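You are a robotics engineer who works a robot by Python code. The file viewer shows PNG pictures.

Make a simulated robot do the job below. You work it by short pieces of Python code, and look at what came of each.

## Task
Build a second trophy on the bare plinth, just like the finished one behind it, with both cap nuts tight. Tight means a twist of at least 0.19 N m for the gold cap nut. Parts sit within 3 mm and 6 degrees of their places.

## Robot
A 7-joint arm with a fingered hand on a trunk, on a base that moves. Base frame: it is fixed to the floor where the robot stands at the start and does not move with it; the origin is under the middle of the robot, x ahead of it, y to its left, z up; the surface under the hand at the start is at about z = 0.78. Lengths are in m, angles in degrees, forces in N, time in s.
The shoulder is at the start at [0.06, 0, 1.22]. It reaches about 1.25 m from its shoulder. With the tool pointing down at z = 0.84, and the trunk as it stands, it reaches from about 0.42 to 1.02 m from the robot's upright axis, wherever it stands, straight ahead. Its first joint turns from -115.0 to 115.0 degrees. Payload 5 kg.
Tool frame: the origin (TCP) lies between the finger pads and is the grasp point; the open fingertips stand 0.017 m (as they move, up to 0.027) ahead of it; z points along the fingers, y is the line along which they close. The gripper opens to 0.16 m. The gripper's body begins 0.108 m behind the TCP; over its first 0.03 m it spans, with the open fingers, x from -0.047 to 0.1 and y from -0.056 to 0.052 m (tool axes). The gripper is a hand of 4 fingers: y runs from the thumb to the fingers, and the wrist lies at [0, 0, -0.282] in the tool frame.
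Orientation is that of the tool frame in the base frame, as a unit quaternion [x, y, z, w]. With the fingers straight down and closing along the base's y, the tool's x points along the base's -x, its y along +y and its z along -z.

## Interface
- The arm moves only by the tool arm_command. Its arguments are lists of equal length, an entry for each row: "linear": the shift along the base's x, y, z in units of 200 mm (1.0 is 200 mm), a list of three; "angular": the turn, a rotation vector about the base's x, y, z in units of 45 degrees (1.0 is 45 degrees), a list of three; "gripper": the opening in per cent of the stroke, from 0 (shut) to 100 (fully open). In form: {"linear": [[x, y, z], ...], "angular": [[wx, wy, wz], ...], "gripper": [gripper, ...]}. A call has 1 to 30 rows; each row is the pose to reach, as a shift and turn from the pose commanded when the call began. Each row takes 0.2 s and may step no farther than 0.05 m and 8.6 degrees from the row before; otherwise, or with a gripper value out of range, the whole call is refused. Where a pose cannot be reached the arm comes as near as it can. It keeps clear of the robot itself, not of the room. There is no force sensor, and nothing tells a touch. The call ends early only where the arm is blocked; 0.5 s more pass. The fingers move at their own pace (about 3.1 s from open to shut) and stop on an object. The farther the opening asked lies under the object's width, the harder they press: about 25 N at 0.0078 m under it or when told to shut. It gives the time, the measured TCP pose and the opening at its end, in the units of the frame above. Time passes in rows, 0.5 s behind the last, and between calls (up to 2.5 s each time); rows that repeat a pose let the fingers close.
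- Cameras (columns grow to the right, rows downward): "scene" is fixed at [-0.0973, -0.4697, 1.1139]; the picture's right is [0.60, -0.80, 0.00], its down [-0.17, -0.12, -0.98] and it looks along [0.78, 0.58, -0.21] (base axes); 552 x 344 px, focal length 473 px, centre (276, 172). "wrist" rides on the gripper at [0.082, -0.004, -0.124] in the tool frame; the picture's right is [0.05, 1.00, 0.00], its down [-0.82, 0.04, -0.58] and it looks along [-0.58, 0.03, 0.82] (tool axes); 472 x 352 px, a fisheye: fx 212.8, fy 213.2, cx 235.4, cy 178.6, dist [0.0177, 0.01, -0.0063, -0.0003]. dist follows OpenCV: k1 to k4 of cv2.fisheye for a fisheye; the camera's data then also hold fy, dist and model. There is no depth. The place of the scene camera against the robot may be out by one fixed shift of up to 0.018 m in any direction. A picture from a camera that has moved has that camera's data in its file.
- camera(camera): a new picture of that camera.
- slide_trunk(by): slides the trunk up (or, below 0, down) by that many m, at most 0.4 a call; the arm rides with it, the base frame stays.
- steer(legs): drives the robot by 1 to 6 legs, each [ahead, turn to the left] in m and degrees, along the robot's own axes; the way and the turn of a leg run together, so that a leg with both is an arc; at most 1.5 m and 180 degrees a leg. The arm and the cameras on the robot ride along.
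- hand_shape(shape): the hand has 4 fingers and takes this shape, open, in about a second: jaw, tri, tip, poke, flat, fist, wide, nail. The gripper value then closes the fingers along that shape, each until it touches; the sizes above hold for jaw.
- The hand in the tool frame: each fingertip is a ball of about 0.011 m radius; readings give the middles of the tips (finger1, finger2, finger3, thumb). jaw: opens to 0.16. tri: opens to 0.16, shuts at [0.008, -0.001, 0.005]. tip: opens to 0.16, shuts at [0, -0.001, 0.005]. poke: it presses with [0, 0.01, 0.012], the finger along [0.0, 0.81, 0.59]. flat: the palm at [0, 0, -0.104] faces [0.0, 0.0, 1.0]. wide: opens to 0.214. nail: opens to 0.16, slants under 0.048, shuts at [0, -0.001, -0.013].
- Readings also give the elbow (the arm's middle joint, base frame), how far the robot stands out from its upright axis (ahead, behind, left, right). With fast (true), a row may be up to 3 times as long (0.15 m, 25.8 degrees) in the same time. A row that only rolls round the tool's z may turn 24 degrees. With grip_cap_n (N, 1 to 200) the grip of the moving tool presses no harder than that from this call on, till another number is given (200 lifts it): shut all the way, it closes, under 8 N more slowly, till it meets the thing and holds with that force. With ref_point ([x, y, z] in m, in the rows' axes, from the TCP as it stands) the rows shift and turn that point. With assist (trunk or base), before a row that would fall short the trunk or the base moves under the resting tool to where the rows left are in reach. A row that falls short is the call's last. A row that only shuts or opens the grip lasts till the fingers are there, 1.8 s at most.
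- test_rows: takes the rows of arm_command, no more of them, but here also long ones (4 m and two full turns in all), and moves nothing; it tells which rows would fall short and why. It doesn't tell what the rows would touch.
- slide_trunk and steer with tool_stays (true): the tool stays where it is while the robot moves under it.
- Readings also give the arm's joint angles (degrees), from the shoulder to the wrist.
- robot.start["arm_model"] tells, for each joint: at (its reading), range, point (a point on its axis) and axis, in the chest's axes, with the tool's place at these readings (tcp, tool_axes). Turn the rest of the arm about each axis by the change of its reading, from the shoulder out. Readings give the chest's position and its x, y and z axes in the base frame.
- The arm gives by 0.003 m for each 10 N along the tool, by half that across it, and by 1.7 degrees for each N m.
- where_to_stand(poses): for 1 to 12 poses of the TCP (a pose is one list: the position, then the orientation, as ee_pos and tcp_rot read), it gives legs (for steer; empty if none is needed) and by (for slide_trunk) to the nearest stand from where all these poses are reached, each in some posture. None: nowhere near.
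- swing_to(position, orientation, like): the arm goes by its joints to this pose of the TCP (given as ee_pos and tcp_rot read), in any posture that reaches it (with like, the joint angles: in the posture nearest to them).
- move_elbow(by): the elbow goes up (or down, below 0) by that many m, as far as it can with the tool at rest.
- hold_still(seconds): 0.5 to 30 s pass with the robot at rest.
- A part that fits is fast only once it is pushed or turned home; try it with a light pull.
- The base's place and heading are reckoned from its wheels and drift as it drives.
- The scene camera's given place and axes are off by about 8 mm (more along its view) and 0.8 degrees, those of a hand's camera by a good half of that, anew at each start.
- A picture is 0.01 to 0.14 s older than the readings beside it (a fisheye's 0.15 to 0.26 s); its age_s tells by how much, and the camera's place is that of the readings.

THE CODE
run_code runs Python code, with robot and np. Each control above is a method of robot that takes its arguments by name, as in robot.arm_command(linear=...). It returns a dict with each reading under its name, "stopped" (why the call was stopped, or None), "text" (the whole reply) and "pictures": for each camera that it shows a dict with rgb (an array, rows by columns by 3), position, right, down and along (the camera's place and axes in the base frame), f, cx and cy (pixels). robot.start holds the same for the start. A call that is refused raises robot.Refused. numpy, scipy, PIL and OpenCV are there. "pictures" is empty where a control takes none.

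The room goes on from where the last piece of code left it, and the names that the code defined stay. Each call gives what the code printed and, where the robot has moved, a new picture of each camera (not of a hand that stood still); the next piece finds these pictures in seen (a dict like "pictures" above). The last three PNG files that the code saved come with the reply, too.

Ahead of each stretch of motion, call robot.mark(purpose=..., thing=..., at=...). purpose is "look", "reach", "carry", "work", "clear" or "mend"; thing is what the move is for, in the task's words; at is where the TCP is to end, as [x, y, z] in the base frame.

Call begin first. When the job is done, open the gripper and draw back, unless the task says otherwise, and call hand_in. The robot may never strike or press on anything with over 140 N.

Request:
begin()

```text
The code runs in /workdir/runs/start0.
time: 0.0
ee_pos: [0.6757, 0.0286, 1.1154]
tcp_rot: [0.0, 1.0, 0.0, 0.0]
opening: 0.1601
shape: jaw
fingertips: [[0.0305, 0.0897, 0.0069], [0.0002, 0.0895, 0.0064], [-0.0303, 0.0896, 0.007], [0.0004, -0.0916, 0.0038]]
joint angles: [11.8, 24.1, 18.2, 107.1, -9.6, 50.2, -78.9]
elbow: [0.3006, -0.0348, 1.6609]
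trunk travel left (down, up): [-0.575, 0.415]
robot x, y, heading: [0.0022, -0.0003, -0.2]
stands out: [0.735, 0.31, 0.35, 0.35]
chest position: [0.0001, 0.0001, 1.2219]
chest axes: [[1.0, 0.0, -0.0001], [0.0, 1.0, -0.0001], [0.0001, 0.0001, 1.0]]
at 0 s; pictures: scene, wrist
```

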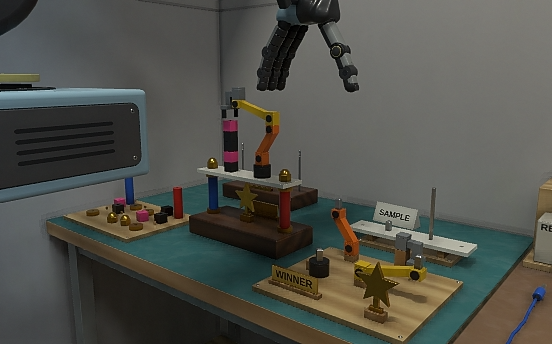

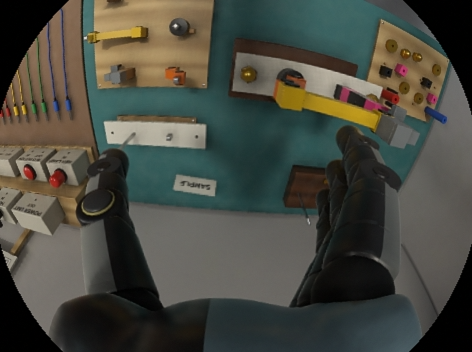

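```python
from PIL import Image
import cv2, json
print(robot.start.keys())
for k,v in robot.start.items():
    if k not in('pictures','text'): print(k,v)
for n,p in robot.start['pictures'].items():
    print(n,{k:v for k,v in p.items() if k!='rgb'})
def big(rgb,box=None,s=3,name='a.png'):
    im=Image.fromarray(np.array(rgb,dtype=np.uint8))
    if box: im=im.crop(box)
    im=im.resize((int(im.width*s),int(im.height*s)),Image.LANCZOS)
    im.save(name)
sc=robot.start['pictures']['scene'];wr=robot.start['pictures']['wrist']
big(sc['rgb'],(50,70,330,290),5,'a.png')
big(sc['rgb'],(240,170,500,344),5,'b.png')
big(wr['rgb'],(60,0,472,240),3.5,'c.png')
```

```text
dict_keys(['stopped', 'text', 'time', 'ee_pos', 'tcp_rot', 'opening', 'shape', 'fingertips', 'joint angles', 'elbow', 'trunk travel left (down, up)', 'robot x, y, heading', 'stands out', 'chest position', 'chest axes', 'pictures', 'arm_model'])
stopped None
time 0.0
ee_pos [0.6757, 0.0286, 1.1154]
tcp_rot [0.0, 1.0, 0.0, 0.0]
opening 0.1601
shape jaw
fingertips [[0.0305, 0.0897, 0.0069], [0.0002, 0.0895, 0.0064], [-0.0303, 0.0896, 0.007], [0.0004, -0.0916, 0.0038]]
joint angles [11.8, 24.1, 18.2, 107.1, -9.6, 50.2, -78.9]
elbow [0.3006, -0.0348, 1.6609]
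trunk travel left (down, up) [-0.575, 0.415]
robot x, y, heading [0.0022, -0.0003, -0.2]
stands out [0.735, 0.31, 0.35, 0.35]
chest position [0.0001, 0.0001, 1.2219]
chest axes [[1.0, 0.0, -0.0001], [0.0, 1.0, -0.0001], [0.0001, 0.0001, 1.0]]
arm_model {'at': [11.84, 24.11, 18.22, 107.12, -9.62, 50.24, -78.93], 'range': [[-112.0, 112.0], [-18.0, 155.0], [-147.0, 147.0], [2.0, 147.0], [-164.0, 164.0], [-115.0, 115.0], [-172.0, 172.0]], 'point': [[0.0599, -0.0001, -0.0999], [0.0599, -0.0001, 0.0001], [0.1198, -0.0126, 0.1368], [0.2989, -0.0364, 0.439], [0.4383, -0.0165, 0.3775], [0.6747, 0.0296, 0.1771], [0.6748, 0.0296, 0.1071]], 'axis': [[0.0001, 0.0001, -1.0], [0.2051, 0.9787, 0.0001], [0.3997, -0.0838, 0.9128], [-0.0846, 0.9882, 0.1278], [0.7547, 0.1473, -0.6393], [-0.1921, 0.9814, -0.0007], [0.0004, -0.0006, -1.0]], 'slides': [False, False, False, False, False, False, False], 'tcp': [0.6748, 0.0295, -0.1046], 'tool_axes': [[-1.0, 0.0, -0.0004], [0.0, 1.0, -0.0006], [0.0004, -0.0006, -1.0]]}
scene {'position': array([-0.0973, -0.4697,  1.1139]), 'right': array([ 0.5978, -0.8017,  0.    ]), 'down': array([-0.1675, -0.1249, -0.9779]), 'along': array([ 0.784 ,  0.5846, -0.2089]), 'f': 472.6, 'cx': 276.0, 'cy': 172.0, 'age_s': 0.092}
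wrist {'position': array([0.594 , 0.0253, 1.2402]), 'right': array([-5.240e-02,  9.987e-01, -6.000e-04]), 'down': array([0.8155, 0.0431, 0.577 ]), 'along': array([ 0.5763,  0.0298, -0.8168]), 'f': 212.8, 'cx': 235.4, 'cy': 178.6, 'fy': 213.2, 'dist': array([ 0.0177,  0.01  , -0.0063, -0.0003]), 'model': 'fisheye', 'age_s': 0.174}
at 0 s; pictures: a.png, b.png, c.png
```

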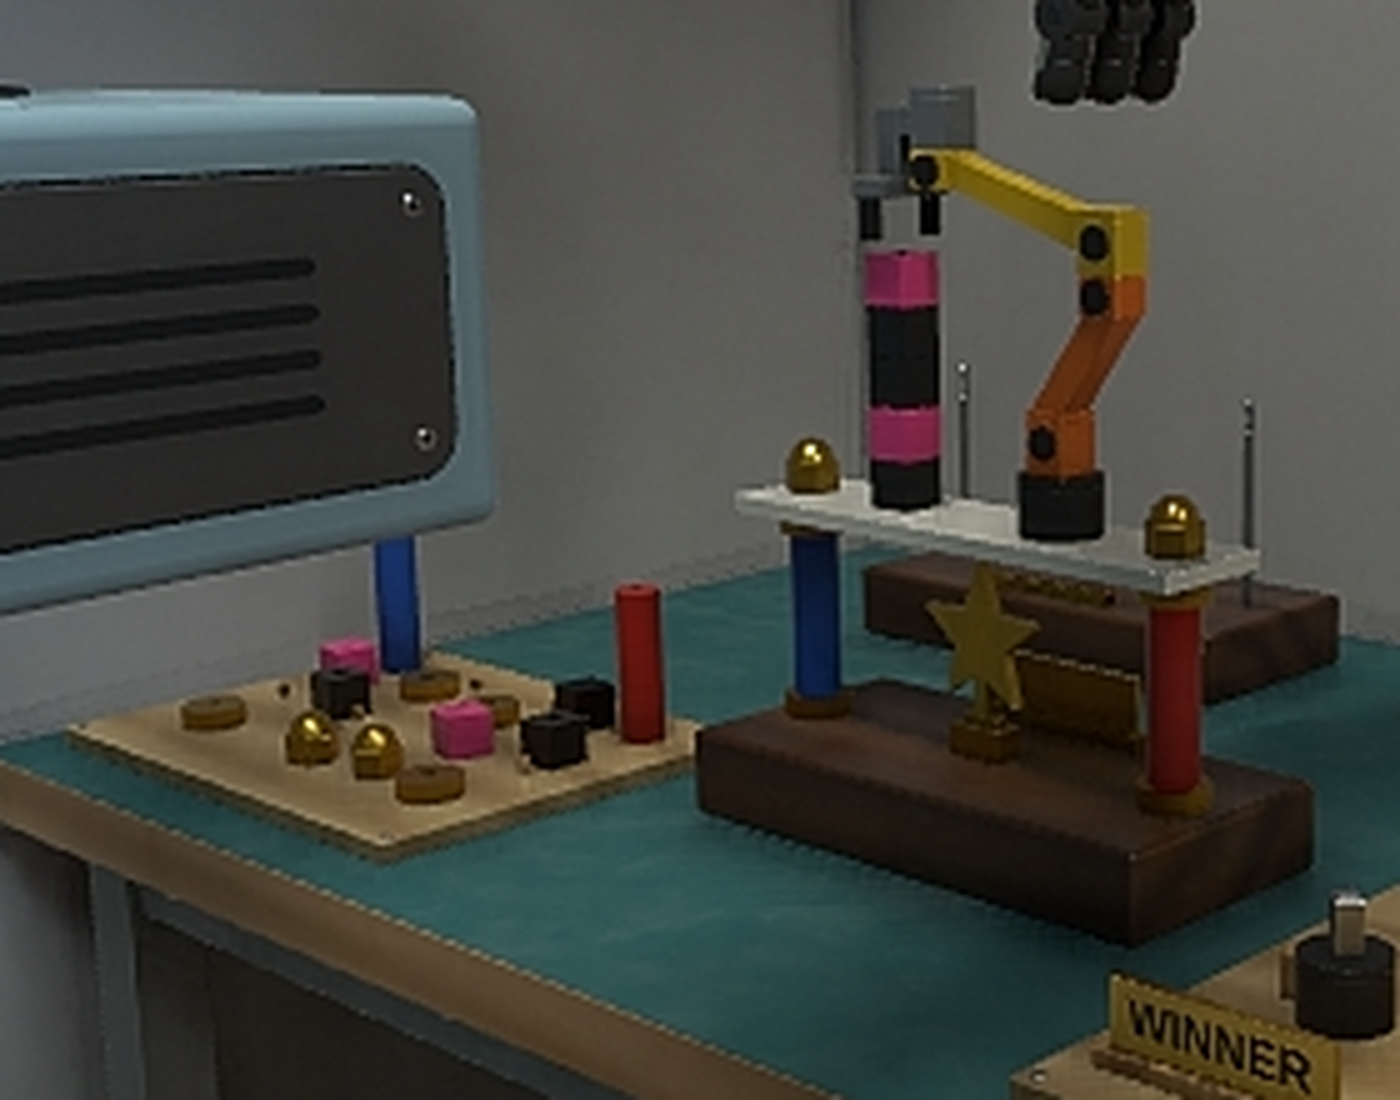

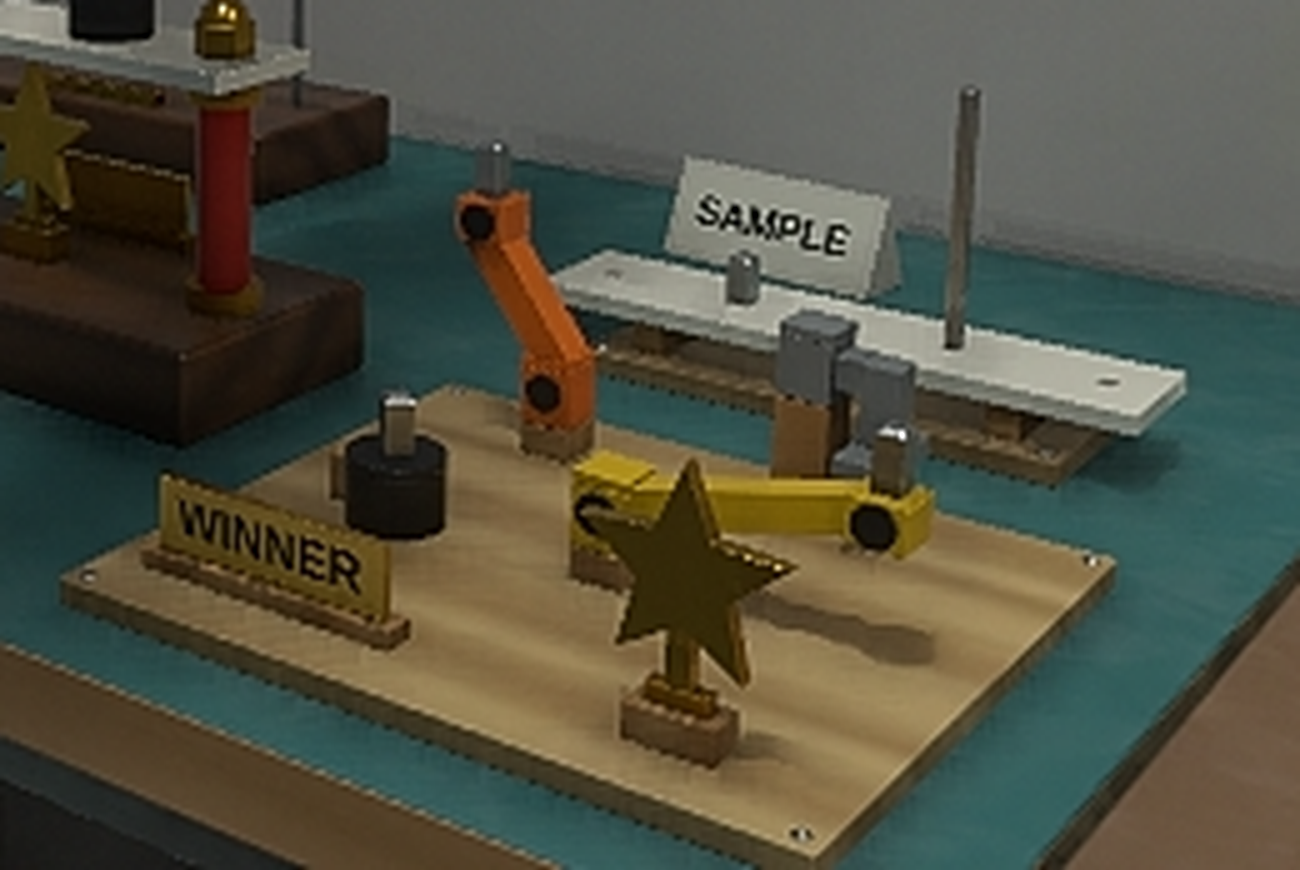

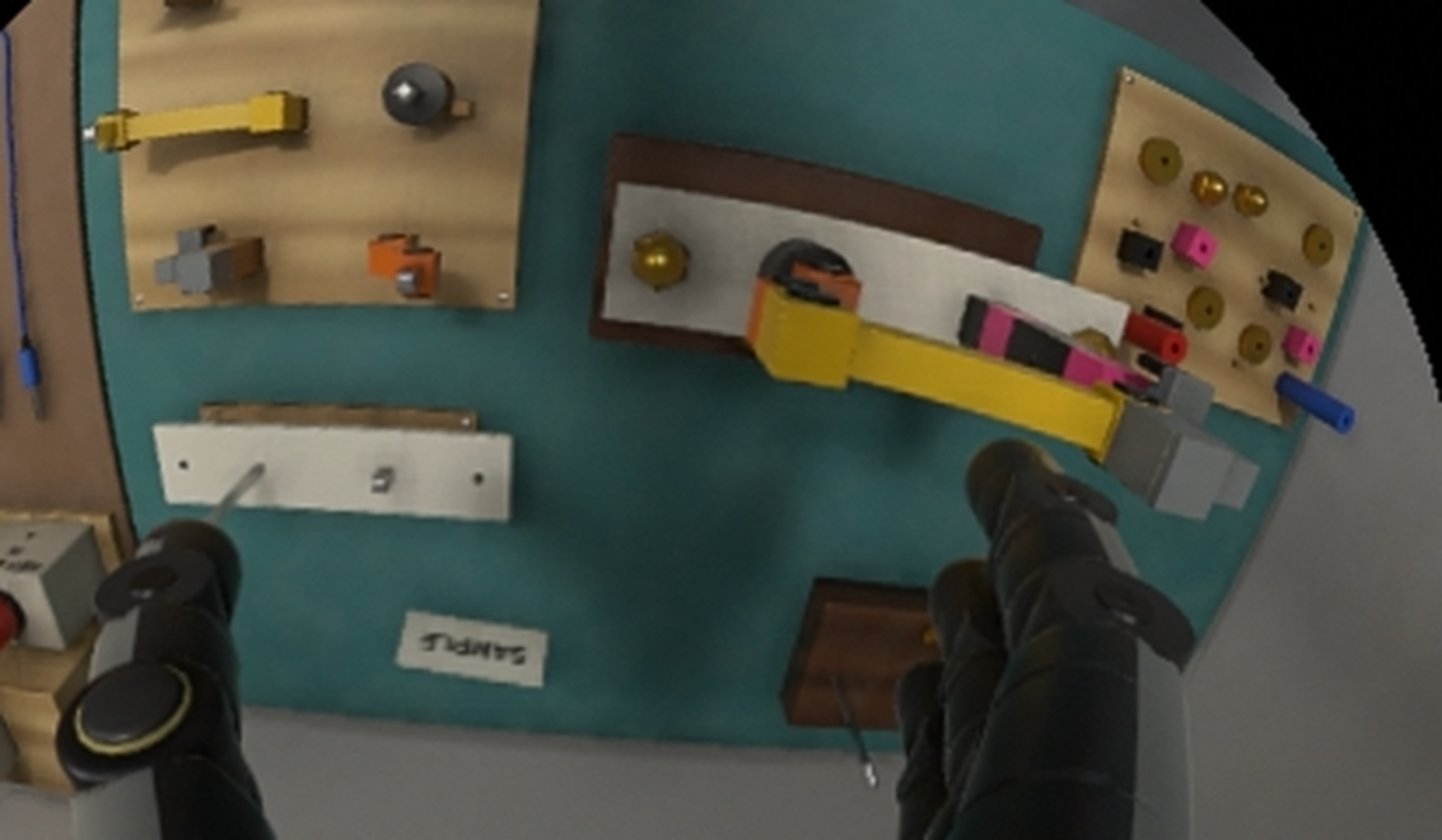

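```python
from scipy.spatial.transform import Rotation as Rot
from scipy.optimize import least_squares
import time,os
np.set_printoptions(precision=4,suppress=True,linewidth=160)
def Rm(c): return np.array([c['right'],c['down'],c['along']],float)
def proj(c,P):
    P=np.atleast_2d(np.array(P,float)); q=(P-c['position'])@Rm(c).T
    if c.get('model')=='fisheye':
        r=np.hypot(q[:,0],q[:,1]); th=np.arctan2(r,q[:,2]); k=c['dist']
        td=th*(1+k[0]*th**2+k[1]*th**4+k[2]*th**6+k[3]*th**8)
        s=td/np.maximum(r,1e-12)
        return np.stack([c['cx']+c['f']*q[:,0]*s,c['cy']+c['fy']*q[:,1]*s],1)
    return np.stack([c['cx']+c['f']*q[:,0]/q[:,2],c['cy']+c['f']*q[:,1]/q[:,2]],1)
def ray(c,uv):
    u,v=uv
    if c.get('model')=='fisheye':
        x=(u-c['cx'])/c['f'];y=(v-c['cy'])/c['fy'];td=np.hypot(x,y);th=td;k=c['dist']
        for _ in range(30): th=td/(1+k[0]*th**2+k[1]*th**4+k[2]*th**6+k[3]*th**8)
        d=np.array([x/max(td,1e-12)*np.sin(th),y/max(td,1e-12)*np.sin(th),np.cos(th)])
    else:
        d=np.array([(u-c['cx'])/c['f'],(v-c['cy'])/c['f'],1.])
    d=d@Rm(c); return d/np.linalg.norm(d)
def onz(c,uv,z):
    d=ray(c,uv); return c['position']+d*(z-c['position'][2])/d[2]
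def tri(obs):
    A=np.zeros((3,3));b=np.zeros(3)
    for c,uv in obs:
        d=ray(c,uv);M=np.eye(3)-np.outer(d,d);A+=M;b+=M@c['position']
    P=np.linalg.solve(A,b)
    return P,[np.round(proj(c,P)[0]-np.array(uv),1) for c,uv in obs]
def avgpic(name,n=6):
    ps=[robot.camera(camera=name)['pictures'][name] for _ in range(n)]
    p=dict(ps[-1]); p['rgb']=np.mean([q['rgb'].astype(float) for q in ps],0); p['sd']=np.std([q['rgb'].astype(float) for q in ps],0).mean()
    return p
sc0=avgpic('scene',8); wr0=avgpic('wrist',8)
print(sc0['sd'],wr0['sd'])
def A(x,y,x0,y0,s): return (x0+(x+.5)/s-.5,y0+(y+.5)/s-.5)
a=lambda x,y:A(x,y,50,70,5); b=lambda x,y:A(x,y,240,170,5); c=lambda x,y:A(x,y,60,0,3.5)
pts={'deckhole_far(-y)':(b(1108,381),c(184,465)),'deckhole(+y)':(b(614,272),c(478,479)),'rodbase':(b(955,347),c(261,467)),
'tray screw':(b(1090,561),c(139,300)),'red top':(a(638,590),c(1175,347)),'rod top R':(a(1248,400),c(872,783)),'rodbase R':(a(1248,603),c(836,681)),
'nut R':(a(1176,520),c(660,260)),'washer1':(a(430,775),c(1161,160)),'washer2':(a(213,707),c(1318,244)),'plinth corner':(a(1135,853),c(615,135)),'plinth corner2':(a(698,733),c(1042,230)),
'base pin':(b(398,397),c(404,93)),'orange pin':(b(493,146),c(407,283)),'yellow pin':(b(892,430),c(90,134))}
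for k,(s_,w_) in pts.items(): print(k,*tri([(sc0,s_),(wr0,w_)]))
def gam(rgb,g=0.7): return np.clip(255*(np.array(rgb)/255.)**g*1.1,0,255)
big(gam(sc0['rgb']),(180,80,330,270),7,'a.png')
big(gam(wr0['rgb']),(270,0,472,230),5,'b.png')
```

```text
0.6891791571755094 2.9351731470696345
deckhole_far(-y) [ 0.7749 -0.2562  0.803 ] [array([ 4.3, -2.8]), array([ 2.9, -2.4])]
deckhole(+y) [ 0.7888 -0.0477  0.7975] [array([ 3.4, -1.2]), array([ 2.7, -2. ])]
rodbase [ 0.7791 -0.1973  0.8011] [array([ 3.8, -2.2]), array([ 2.7, -2.2])]
tray screw [ 0.661  -0.2843  0.7812] [array([ 4.8, -2.6]), array([ 2.9, -2.2])]
red top [0.6421 0.3795 0.8417] [array([-0.8, -0.5]), array([-0.9,  0.2])]
rod top R [0.9443 0.2227 0.9091] [array([ 2.1, -0.3]), array([ 2. , -1.2])]
rodbase R [0.9474 0.2235 0.7962] [array([ 2. , -0.2]), array([ 1.7, -1. ])]
nut R [0.6316 0.0485 0.9198] [array([ 1.7, -0.1]), array([ 1.9, -1.1])]
washer1 [0.5218 0.3838 0.7795] [array([-0.4, -0.3]), array([-0.4,  0.2])]
washer2 [0.5301 0.5668 0.7768] [array([-0.6, -0.5]), array([-0.6,  0.1])]
plinth corner [0.5758 0.0267 0.805 ] [array([1.7, 0. ]), array([ 1.5, -0.9])]
plinth corner2 [0.5943 0.2876 0.7986] [array([-0.3, -0.2]), array([-0.3,  0.1])]
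base pin [ 0.5516 -0.0832  0.8217] [array([ 3.1, -0.5]), array([ 2.4, -1.6])]
orange pin [ 0.6474 -0.0647  0.8861] [array([ 3.4, -1. ]), array([ 3.2, -2.2])]
yellow pin [ 0.5495 -0.2545  0.8553] [array([ 5.3, -2.6]), array([ 3.6, -2.6])]
at 0 s; pictures: a.png, b.png
```

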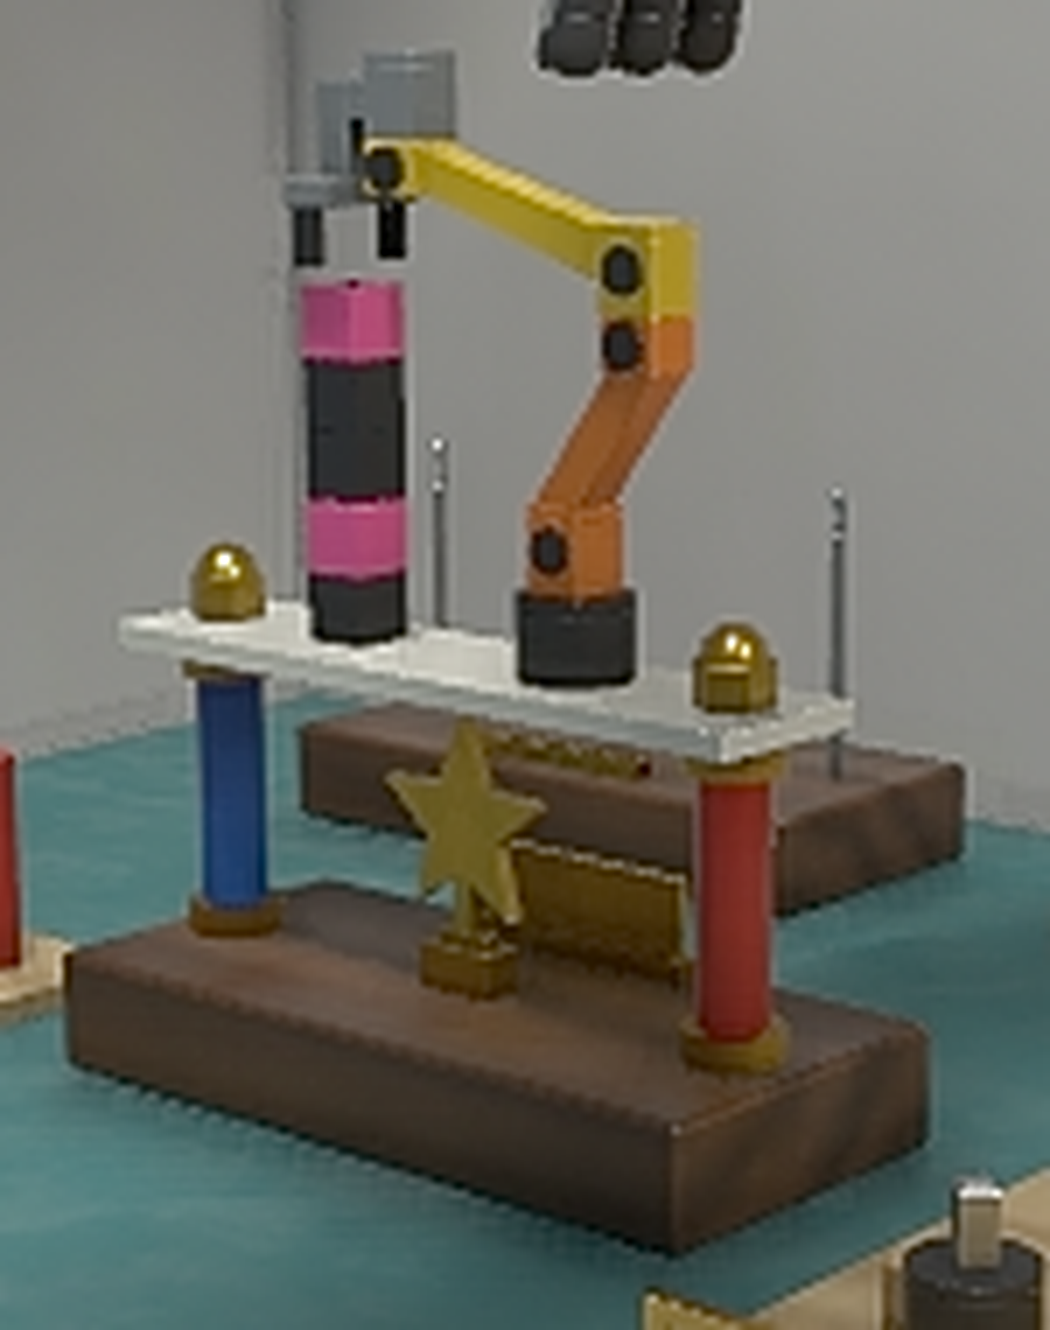

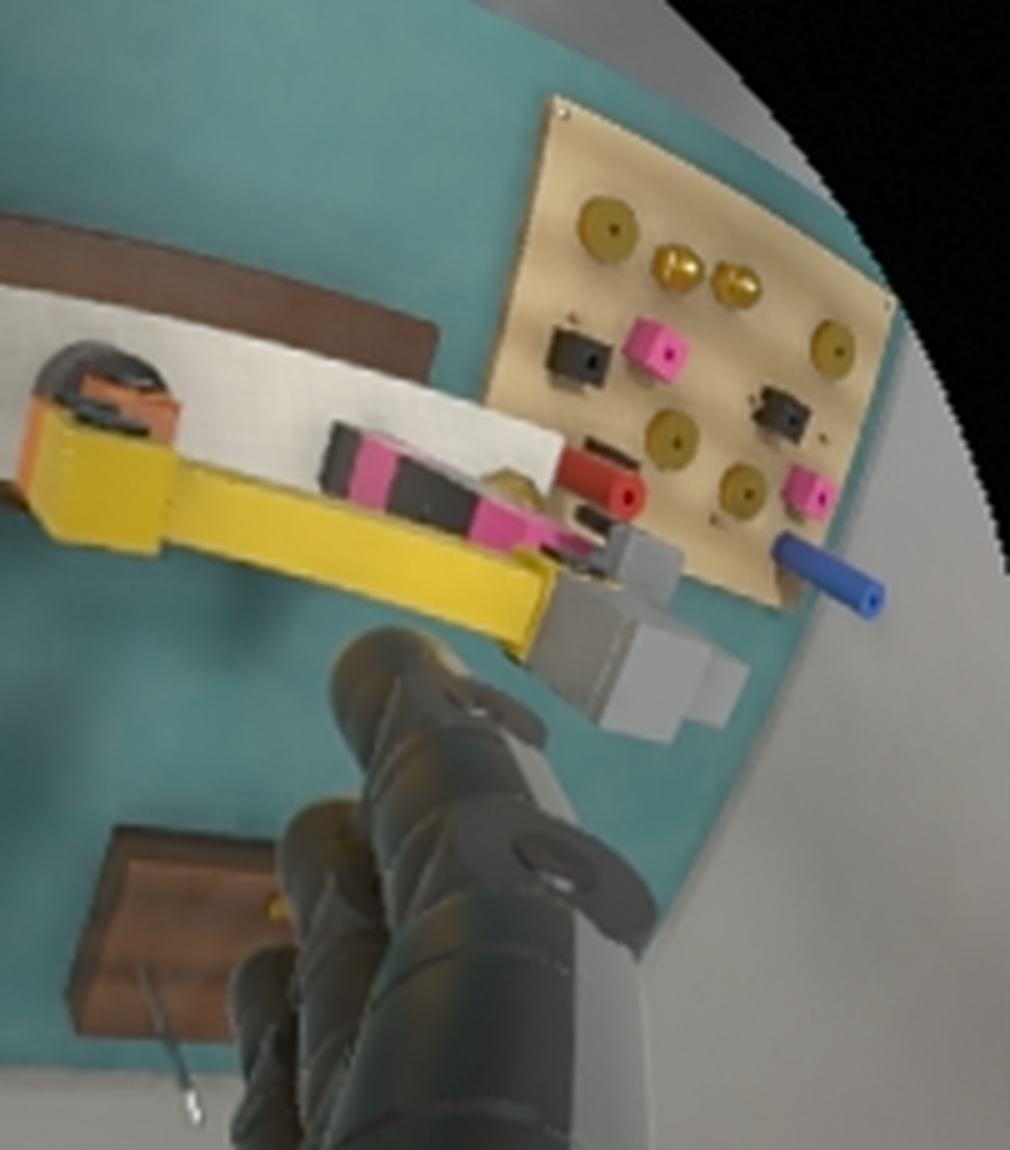

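```python
for uv in [(50,222),(100,250),(200,308),(250,338)]: print('edge',onz(sc0,uv,0.765))
for uv in [(365,0),(400,14),(445,55)]: print('edge w',onz(wr0,uv,0.765))
print(onz(sc0,(52,221),0.765),onz(sc0,(220,180),0.765),onz(sc0,(533,238),0.765),onz(sc0,(455,340),0.765))
d=[0,1,0,0]
poses=[[0.96,0.44,0.80]+d,[0.96,0.44,0.98]+d,[0.95,0.22,0.80]+d,[0.95,0.3,1.14]+d,[0.53,0.57,0.78]+d,[0.46,-0.08,0.8]+d,[0.46,-0.24,0.82]+d,[0.78,-0.15,0.8]+d,[0.65,0.57,0.83]+d]
r=robot.where_to_stand(poses=poses); print(r['text'])
r=robot.where_to_stand(poses=poses+[[1.02,0.46,0.80]+d]); print(r['text'])
big(gam(sc0['rgb'],0.55),None,2.5,'a.png')
big(gam(wr0['rgb'],0.7),None,2.5,'b.png')
```

```text
edge [0.4393 0.5968 0.765 ]
edge [0.4056 0.343  0.765 ]
edge [0.3579 0.0125 0.765 ]
edge [ 0.34   -0.1003  0.765 ]
edge w [0.4325 0.3034 0.765 ]
edge w [0.4298 0.4093 0.765 ]
edge w [0.4729 0.6103 0.765 ]
[0.4461 0.6003 0.765 ] [1.002  0.5787 0.765 ] [ 0.9992 -0.3372  0.765 ] [ 0.4988 -0.3214  0.765 ]
legs: [[0.0, 56.3], [0.2704, 0.0], [0.0, -56.3]]
by: 0.0
legs: [[0.0, 63.4], [0.3354, 0.0], [0.0, -63.4]]
by: 0.0
at 0 s; pictures: scene, wrist, a.png, b.png
```

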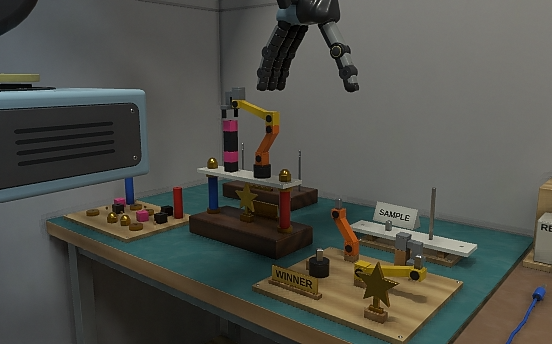

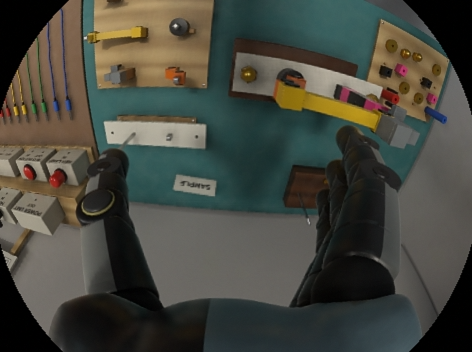

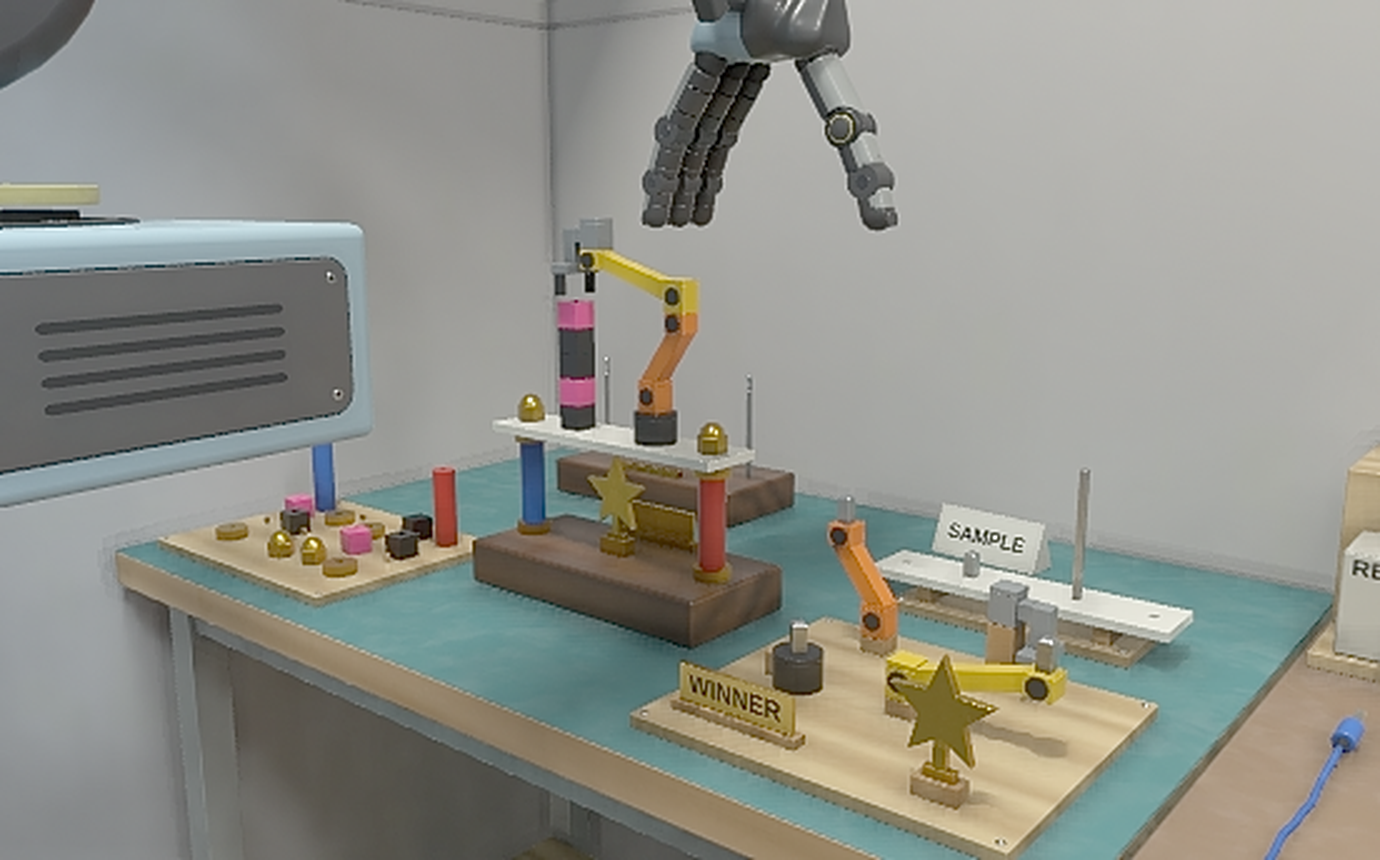

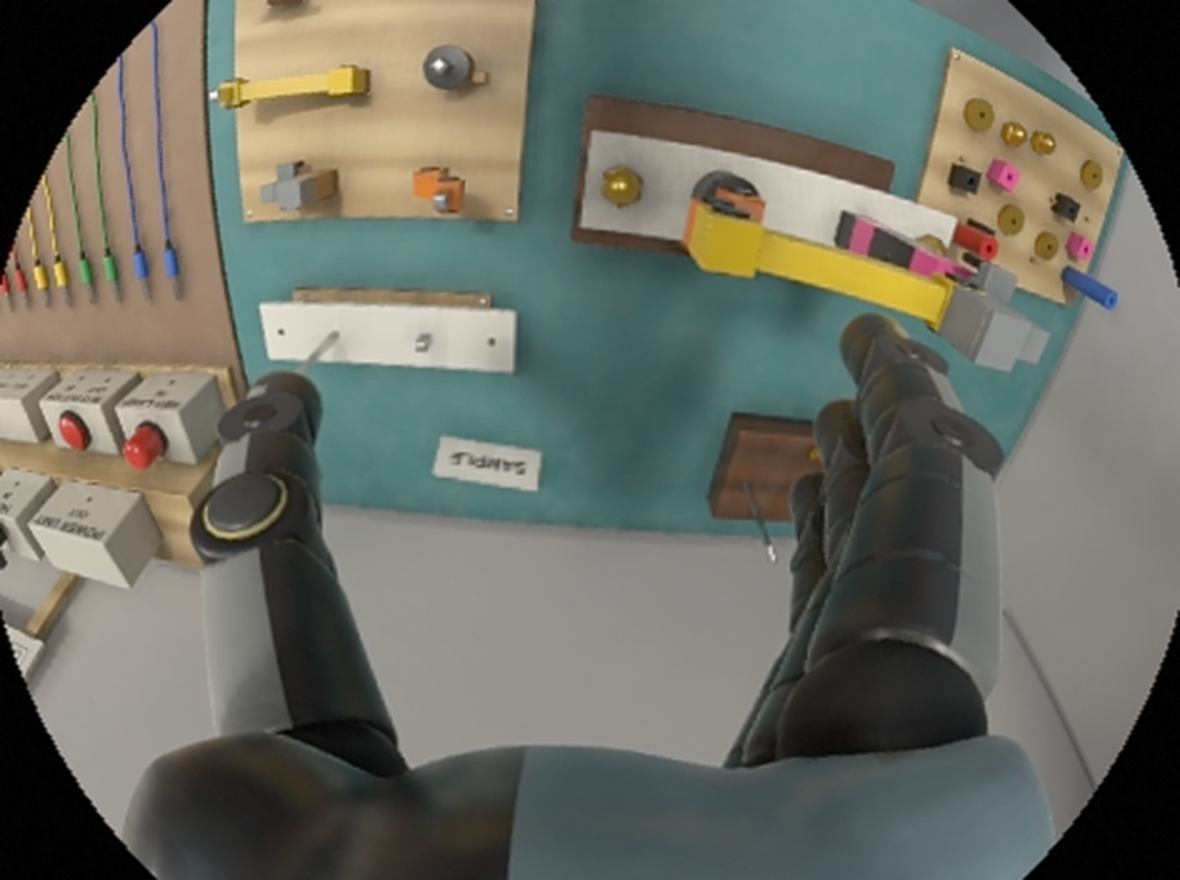

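```python
def az(c,uv):
    d=ray(c,uv); return d[:2]/np.linalg.norm(d[:2])
for w_ in [(1005/2.5,610/2.5),(1050/2.5,690/2.5),(1095/2.5,790/2.5)]:
    d1=az(sc0,(219.5,30)); d2=az(wr0,w_); t=np.linalg.solve(np.array([d1,-d2]).T,(wr0['position']-sc0['position'])[:2]); print(d1,d2,sc0['position'][:2]+t[0]*d1)
print('plate',onz(sc0,b(150,565),0.785),onz(sc0,b(395,645),0.785),'star',onz(sc0,b(680,755),0.785))
def Rpsi(psi): return Rot.from_euler('z',psi,degrees=True)*Rot.from_quat([0,1,0,0])
cur=np.array(robot.start['ee_pos'])
def test(p,psi):
    r=robot.test_rows(linear=[list((np.array(p)-cur)/0.2)],angular=[[0,0,psi/45]],gripper=[100]); return r['text']
for p,psi in [((0.45,-0.1,0.81),-90),((0.35,-0.1,0.81),-90),((0.35,-0.24,0.84),-90),((0.35,-0.24,1.0),-90),((0.86,0.44,0.8),0),((0.86,0.44,1.05),0),((0.85,0.33,1.16),0)]:
    print(p,psi,test(p,psi))
```

```text
[0.7282 0.6854] [0.6242 0.7813] [1.095  0.6525]
[0.7282 0.6854] [0.6227 0.7824] [1.0876 0.6455]
[0.7282 0.6854] [0.6241 0.7813] [1.0948 0.6522]
plate [ 0.4562 -0.0443  0.785 ] [ 0.4566 -0.1352  0.785 ] star [ 0.4488 -0.23    0.785 ]
(0.45, -0.1, 0.81) -90 every row is in reach
fingertips at the last pose, as now bent (base frame): [[0.539, -0.069, 0.803], [0.539, -0.099, 0.803], [0.539, -0.129, 0.803], [0.357, -0.099, 0.806]]
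(0.35, -0.1, 0.81) -90 would fall short: row 1 (row 1: joint 4 at its end (1 is at the shoulder); short by 0.065 m and 12.0 degrees; the last pose is in reach with the trunk moved by 0.1 m; with assist the robot looks for a place from which the rows are in reach)
fingertips at the last pose, as now bent (base frame): [[0.439, -0.069, 0.803], [0.439, -0.099, 0.803], [0.439, -0.129, 0.803], [0.257, -0.099, 0.806]]
(0.35, -0.24, 0.84) -90 every row is in reach
fingertips at the last pose, as now bent (base frame): [[0.439, -0.209, 0.833], [0.439, -0.239, 0.833], [0.439, -0.269, 0.833], [0.257, -0.239, 0.836]]
(0.35, -0.24, 1.0) -90 every row is in reach
fingertips at the last pose, as now bent (base frame): [[0.439, -0.209, 0.993], [0.439, -0.239, 0.993], [0.439, -0.269, 0.993], [0.257, -0.239, 0.996]]
(0.86, 0.44, 0.8) 0 every row is in reach
fingertips at the last pose, as now bent (base frame): [[0.829, 0.531, 0.793], [0.859, 0.531, 0.793], [0.889, 0.531, 0.793], [0.859, 0.349, 0.796]]
(0.86, 0.44, 1.05) 0 every row is in reach
fingertips at the last pose, as now bent (base frame): [[0.829, 0.531, 1.043], [0.859, 0.531, 1.043], [0.889, 0.531, 1.043], [0.859, 0.349, 1.046]]
(0.85, 0.33, 1.16) 0 every row is in reach
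fingertips at the last pose, as now bent (base frame): [[0.819, 0.421, 1.153], [0.849, 0.421, 1.153], [0.879, 0.421, 1.153], [0.849, 0.239, 1.156]]
at 0 s; pictures: scene, wrist
```

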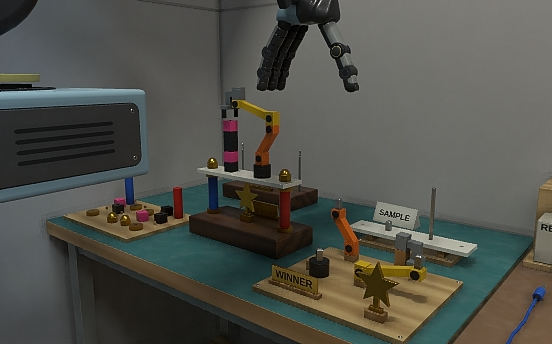

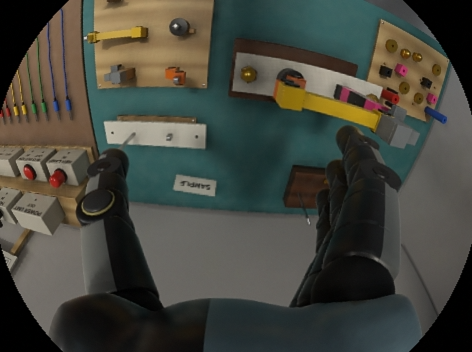

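```python
from scipy.spatial.transform import Slerp
import pickle
S=dict(p=np.array(robot.start['ee_pos'],float),R=Rot.from_quat([0,1,0,0]),g=100.,last=robot.start)
V=[]   # wrist/scene views with readings
def snap(tag,n=6,scene=True):
    robot.camera(camera='wrist')
    rs=[robot.camera(camera='wrist') for _ in range(n)]
    w=dict(rs[-1]['pictures']['wrist']); w['rgb']=np.mean([r['pictures']['wrist']['rgb'].astype(np.float32) for r in rs],0)
    r=rs[-1] if 'ee_pos' in rs[-1] else S['last']
    v=dict(tag=tag,w=w,p=np.array(r['ee_pos']),q=np.array(r['tcp_rot']),cp=S['p'].copy(),cR=S['R'],tips=np.array(r['fingertips']),op=r['opening'],j=r['joint angles'],base=r['robot x, y, heading'])
    if scene: v['s']=avgpic('scene',3)
    V.append(v)
    dR=(Rot.from_quat(v['q'])*S['R'].inv()).as_rotvec(degrees=True)
    print(f"V{len(V)-1} {tag}: p={v['p']} d={(v['p']-S['p'])*1000} mm dR={np.round(dR,2)} op={v['op']} J={v['j']}")
    return v
def ori(o): return o if isinstance(o,Rot) else Rpsi(o)
def send(poses,gs,**kw):
    """poses: list of (p,R) absolute commanded poses"""
    for i in range(0,len(poses),30):
        ch=poses[i:i+30]
        r=robot.arm_command(linear=[list(map(float,(p-S['p'])/0.2)) for p,R in ch],angular=[list(map(float,(R*S['R'].inv()).as_rotvec(degrees=True)/45)) for p,R in ch],gripper=[float(np.clip(g,0,100)) for g in gs[i:i+30]],**kw)
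        S['last']=r; S['p']=ch[-1][0].copy(); S['R']=ch[-1][1]; S['g']=gs[i:i+30][-1]
        if r['stopped']:
            print('STOPPED',r['stopped'],r['text']); S['p']=np.array(r['ee_pos']); S['R']=Rot.from_quat(r['tcp_rot']); raise RuntimeError('stopped')
    return r
def plan(wps,v=0.04,w=7.5,blend=0.04,ease=True):
    """wps: list of (p,ori or None,g or None); rounded polyline"""
    P=[S['p']];Rs=[S['R']];G=[S['g']]
    for p,o,g in wps:
        P.append(np.array(p,float));Rs.append(Rs[-1] if o is None else ori(o));G.append(G[-1] if g is None else g)
    L=[max(np.linalg.norm(P[i+1]-P[i])/v,(Rs[i+1]*Rs[i].inv()).magnitude()*180/np.pi/w,1e-3) for i in range(len(P)-1)]
    T=np.r_[0,np.cumsum(L)]; sl=Slerp(T,Rot.concatenate(Rs)); P=np.array(P)
    lin=lambda t:np.array([np.interp(t,T,P[:,k]) for k in range(3)])
    def pos(t):
        for i in range(1,len(P)-1):
            h=min(blend/v,L[i-1]/2,L[i]/2)
            if abs(t-T[i])<h:
                u=(t-T[i]+h)/(2*h); return (1-u)**2*lin(T[i]-h)+2*u*(1-u)*P[i]+u*u*lin(T[i]+h)
        return lin(t)
    n=max(1,int(np.ceil(T[-1]+(1.0 if ease and T[-1]>2 else 0)-1e-6)))
    st=np.ones(n)
    if ease and T[-1]>2: st[0]=.55; st[-1]=.45
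    ts=np.minimum(np.cumsum(st)/st.sum()*T[-1],T[-1])
    return [(pos(t),sl(t)) for t in ts],[float(np.interp(t,T,G)) for t in ts]
def go(wps,v=0.04,w=7.5,blend=0.04,ease=True,**kw):
    ps,gs=plan(wps,v,w,blend,ease); return send(ps,gs,**kw)
def G(m): return m/0.16*100
def mark(purpose,thing,at): robot.mark(purpose=purpose,thing=thing,at=[float(x) for x in at])
snap('start')
mark('reach','WINNER plate',(0.456,-0.09,0.81))
go([((0.57,-0.07,1.10),-45,75)])
snap('way1')
go([((0.456,-0.09,0.95),-90,35)])
v=snap('above plate')
big(gam(V[1]['w']['rgb']),None,2.5,'a.png');big(gam(v['w']['rgb']),None,2.5,'b.png')
```

```text
V0 start: p=[0.6757 0.0286 1.1154] d=[0. 0. 0.] mm dR=[0. 0. 0.] op=0.1601 J=[11.8, 24.1, 18.2, 107.1, -9.6, 50.2, -78.9]
V1 way1: p=[ 0.5704 -0.0688  1.0994] d=[ 0.4  1.2 -0.6] mm dR=[-0.41 -0.08  0.08] op=0.1243 J=[14.3, 15.0, 7.6, 122.4, -3.3, 42.7, -49.6]
V2 above plate: p=[ 0.4588 -0.088   0.9504] d=[2.8 2.  0.4] mm dR=[ 0.32 -0.   -0.08] op=0.0618 J=[10.7, 23.1, -2.3, 140.5, 4.1, 16.4, -16.6]
at 4 s; pictures: scene, wrist, a.png, b.png
```

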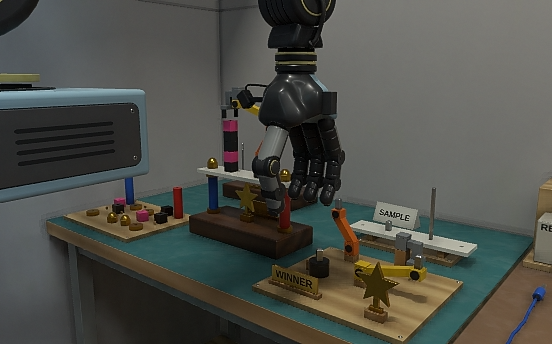

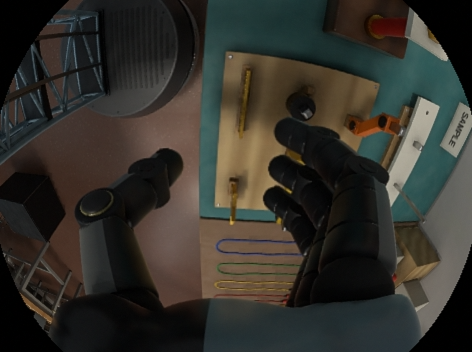

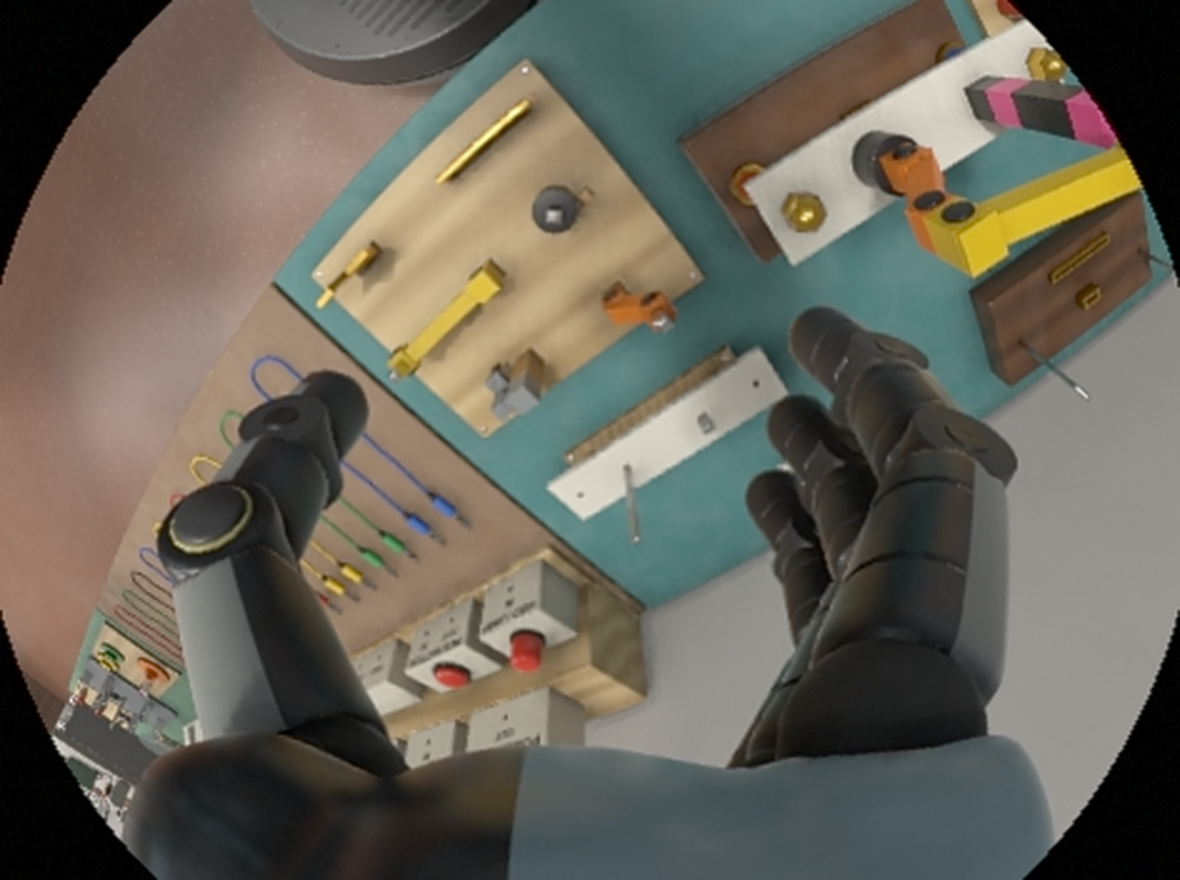

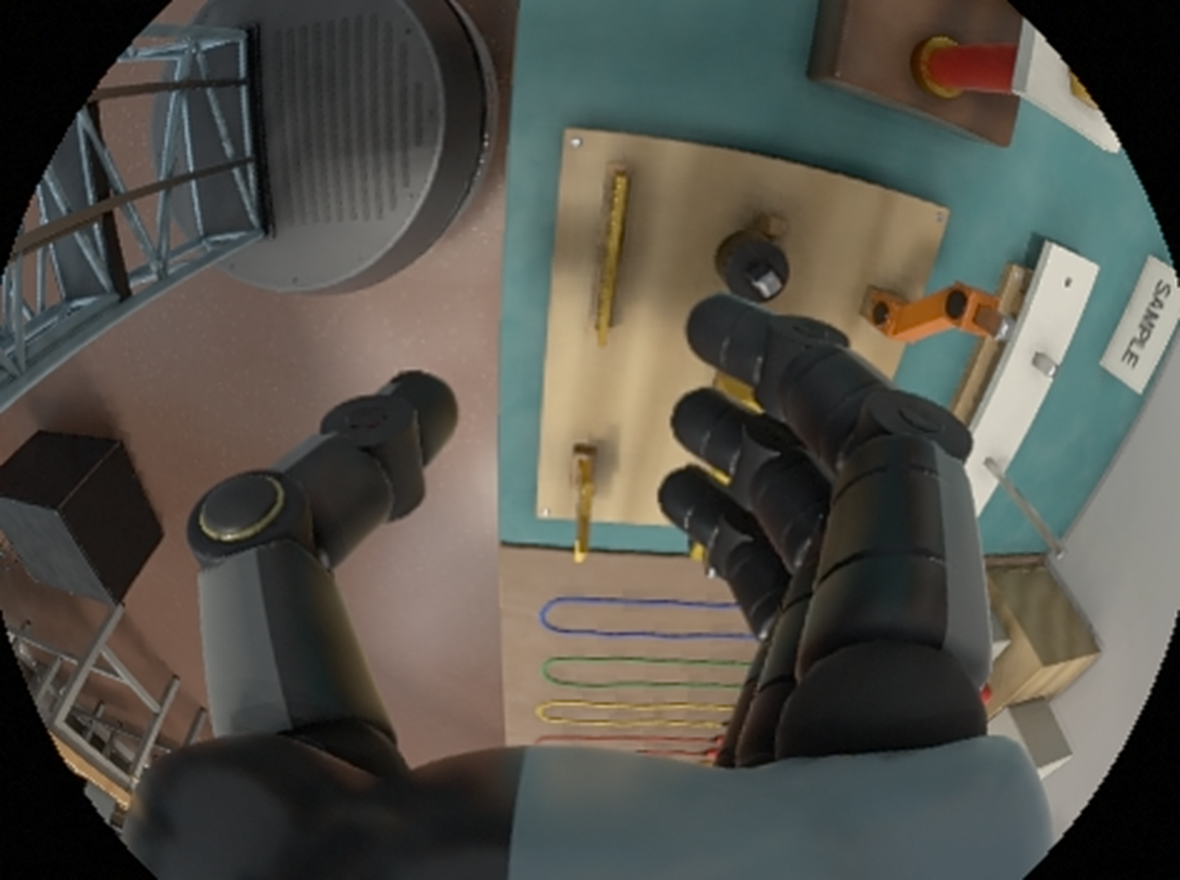

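```python
from PIL import ImageDraw
for v in V:
    R=Rot.from_quat(v['q']); print(R.inv().apply(v['w']['position']-v['p']),(Rm(v['w'])@R.as_matrix()).round(4).tolist(),v['tips'].tolist())
def crop(rgb,u,v,h,s,g=0.7):
    n=int(2*h*s); xs=(np.arange(n)+.5)/s-h
    mx,my=np.meshgrid(xs+u,xs+v)
    return gam(np.clip(cv2.remap(np.array(rgb,np.float32),mx.astype(np.float32),my.astype(np.float32),cv2.INTER_CUBIC),0,255),g)
def montage(tiles,cols,name,labels=None):
    h,w=tiles[0].shape[:2]; rows=(len(tiles)+cols-1)//cols
    im=Image.new('RGB',(cols*(w+3),rows*(h+3)),'white'); d=ImageDraw.Draw(im)
    for i,t in enumerate(tiles):
        x,y=(i%cols)*(w+3),(i//cols)*(h+3); im.paste(Image.fromarray(np.clip(t,0,255).astype(np.uint8)),(x,y))
        if labels: d.text((x+2,y+1),labels[i],fill=(255,0,255))
    im.save(name)
def cross(t,gap=5,col=(0,255,0)):
    t=t.copy();h,w=t.shape[:2]
    for a0,a1 in((0,h//2-gap),(h//2+gap,h)): t[a0:a1:2,w//2-1:w//2+1]=col
    for a0,a1 in((0,w//2-gap),(w//2+gap,w)): t[h//2-1:h//2+1,a0:a1:2]=col
    return t
e=lambda x,y:A(x,y,0,0,2.5)
OBS={
'scrA':{'w1':e(525,70),'w2':e(576,142),'s':b(88,576)},
'scrB':{'w1':e(318,274),'w2':e(545,512),'s':b(802,833)},
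'scrC':{'w0':c(139,300),'w1':e(483,430),'s':b(1090,561)},
'scrD':{'w0':c(504,297),'w1':e(692,275),'w2':e(938,216)},
'dh-':{'w0':c(184,465),'w1':e(580,495),'s':b(1108,381)},
'dh+':{'w0':c(478,479),'w1':e(756,383),'w2':e(1068,282),'s':b(614,272)},
'scrE':{'w0':c(468,421),'w1':e(724,355)},
'scrL':{'w0':c(1128,77),'s':A(320,595,0,0,2.5)},
'sp1':{'w0':c(617,135),'w1':e(684,143),'w2':e(836,76),'s':a(1135,853)},
'rodtopR':{'w0':c(872,783),'w1':e(1086,396),'s':a(1248,400)},
'drodtop':{'w1':e(636,540),'w2':e(1062,553),'s':b(969,90)},
'dc1':{'w0':c(513,436),'w1':e(763,348),'w2':e(1046,240)},
'dc2':{'w0':c(508,521),'w1':e(790,394),'w2':e(1098,267),'s':b(604,250)},
'dc3':{'w0':c(154,426),'w1':e(547,487),'s':b(1143,422)},
'dc4':{'w0':c(167,502),'w1':e(584,519),'s':b(1185,371)},
'sd1':{'w0':c(618,183),'w1':e(746,182),'s':a(1168,576)},
'sd2':{'w0':c(603,317),'w1':e(793,265),'w2':e(1116,151),'s':a(1258,552)},
}
def img(k): return sc0['rgb'] if k=='s' else V[int(k[1:])]['w']['rgb'] if k[0]=='w' else V[int(k[1:])]['s']['rgb']
def showobs(names,name='a.png',h=6,s=10,cols=11):
    T=[];L=[]
    for n in names:
        for k,uv in OBS[n].items(): T.append(cross(crop(img(k),*uv,h,s),12));L.append(n+' '+k)
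    montage(T,cols,name,L)
showobs(OBS.keys())
```

```text
[ 0.0817 -0.0033 -0.1248] [[0.0524, 0.9987, 0.0006], [-0.8155, 0.0431, -0.577], [-0.5763, 0.0298, 0.8168]] [[0.0305, 0.0897, 0.0069], [0.0002, 0.0895, 0.0064], [-0.0303, 0.0896, 0.007], [0.0004, -0.0916, 0.0038]]
[ 0.0805 -0.004  -0.1258] [[0.0481, 0.9989, -0.0018], [-0.8174, 0.0383, -0.5749], [-0.5741, 0.0291, 0.8182]] [[0.0307, 0.0705, 0.0062], [-0.0003, 0.0711, 0.0061], [-0.0305, 0.071, 0.006], [-0.0003, -0.0746, 0.0041]]
[ 0.0804 -0.0046 -0.1233] [[0.0513, 0.9987, -0.0006], [-0.8152, 0.0416, -0.5777], [-0.577, 0.0301, 0.8162]] [[0.0299, 0.041, 0.0057], [0.0004, 0.0411, 0.006], [-0.0302, 0.0407, 0.0065], [-0.0002, -0.044, 0.0037]]
at 4 s; pictures: a.png
```

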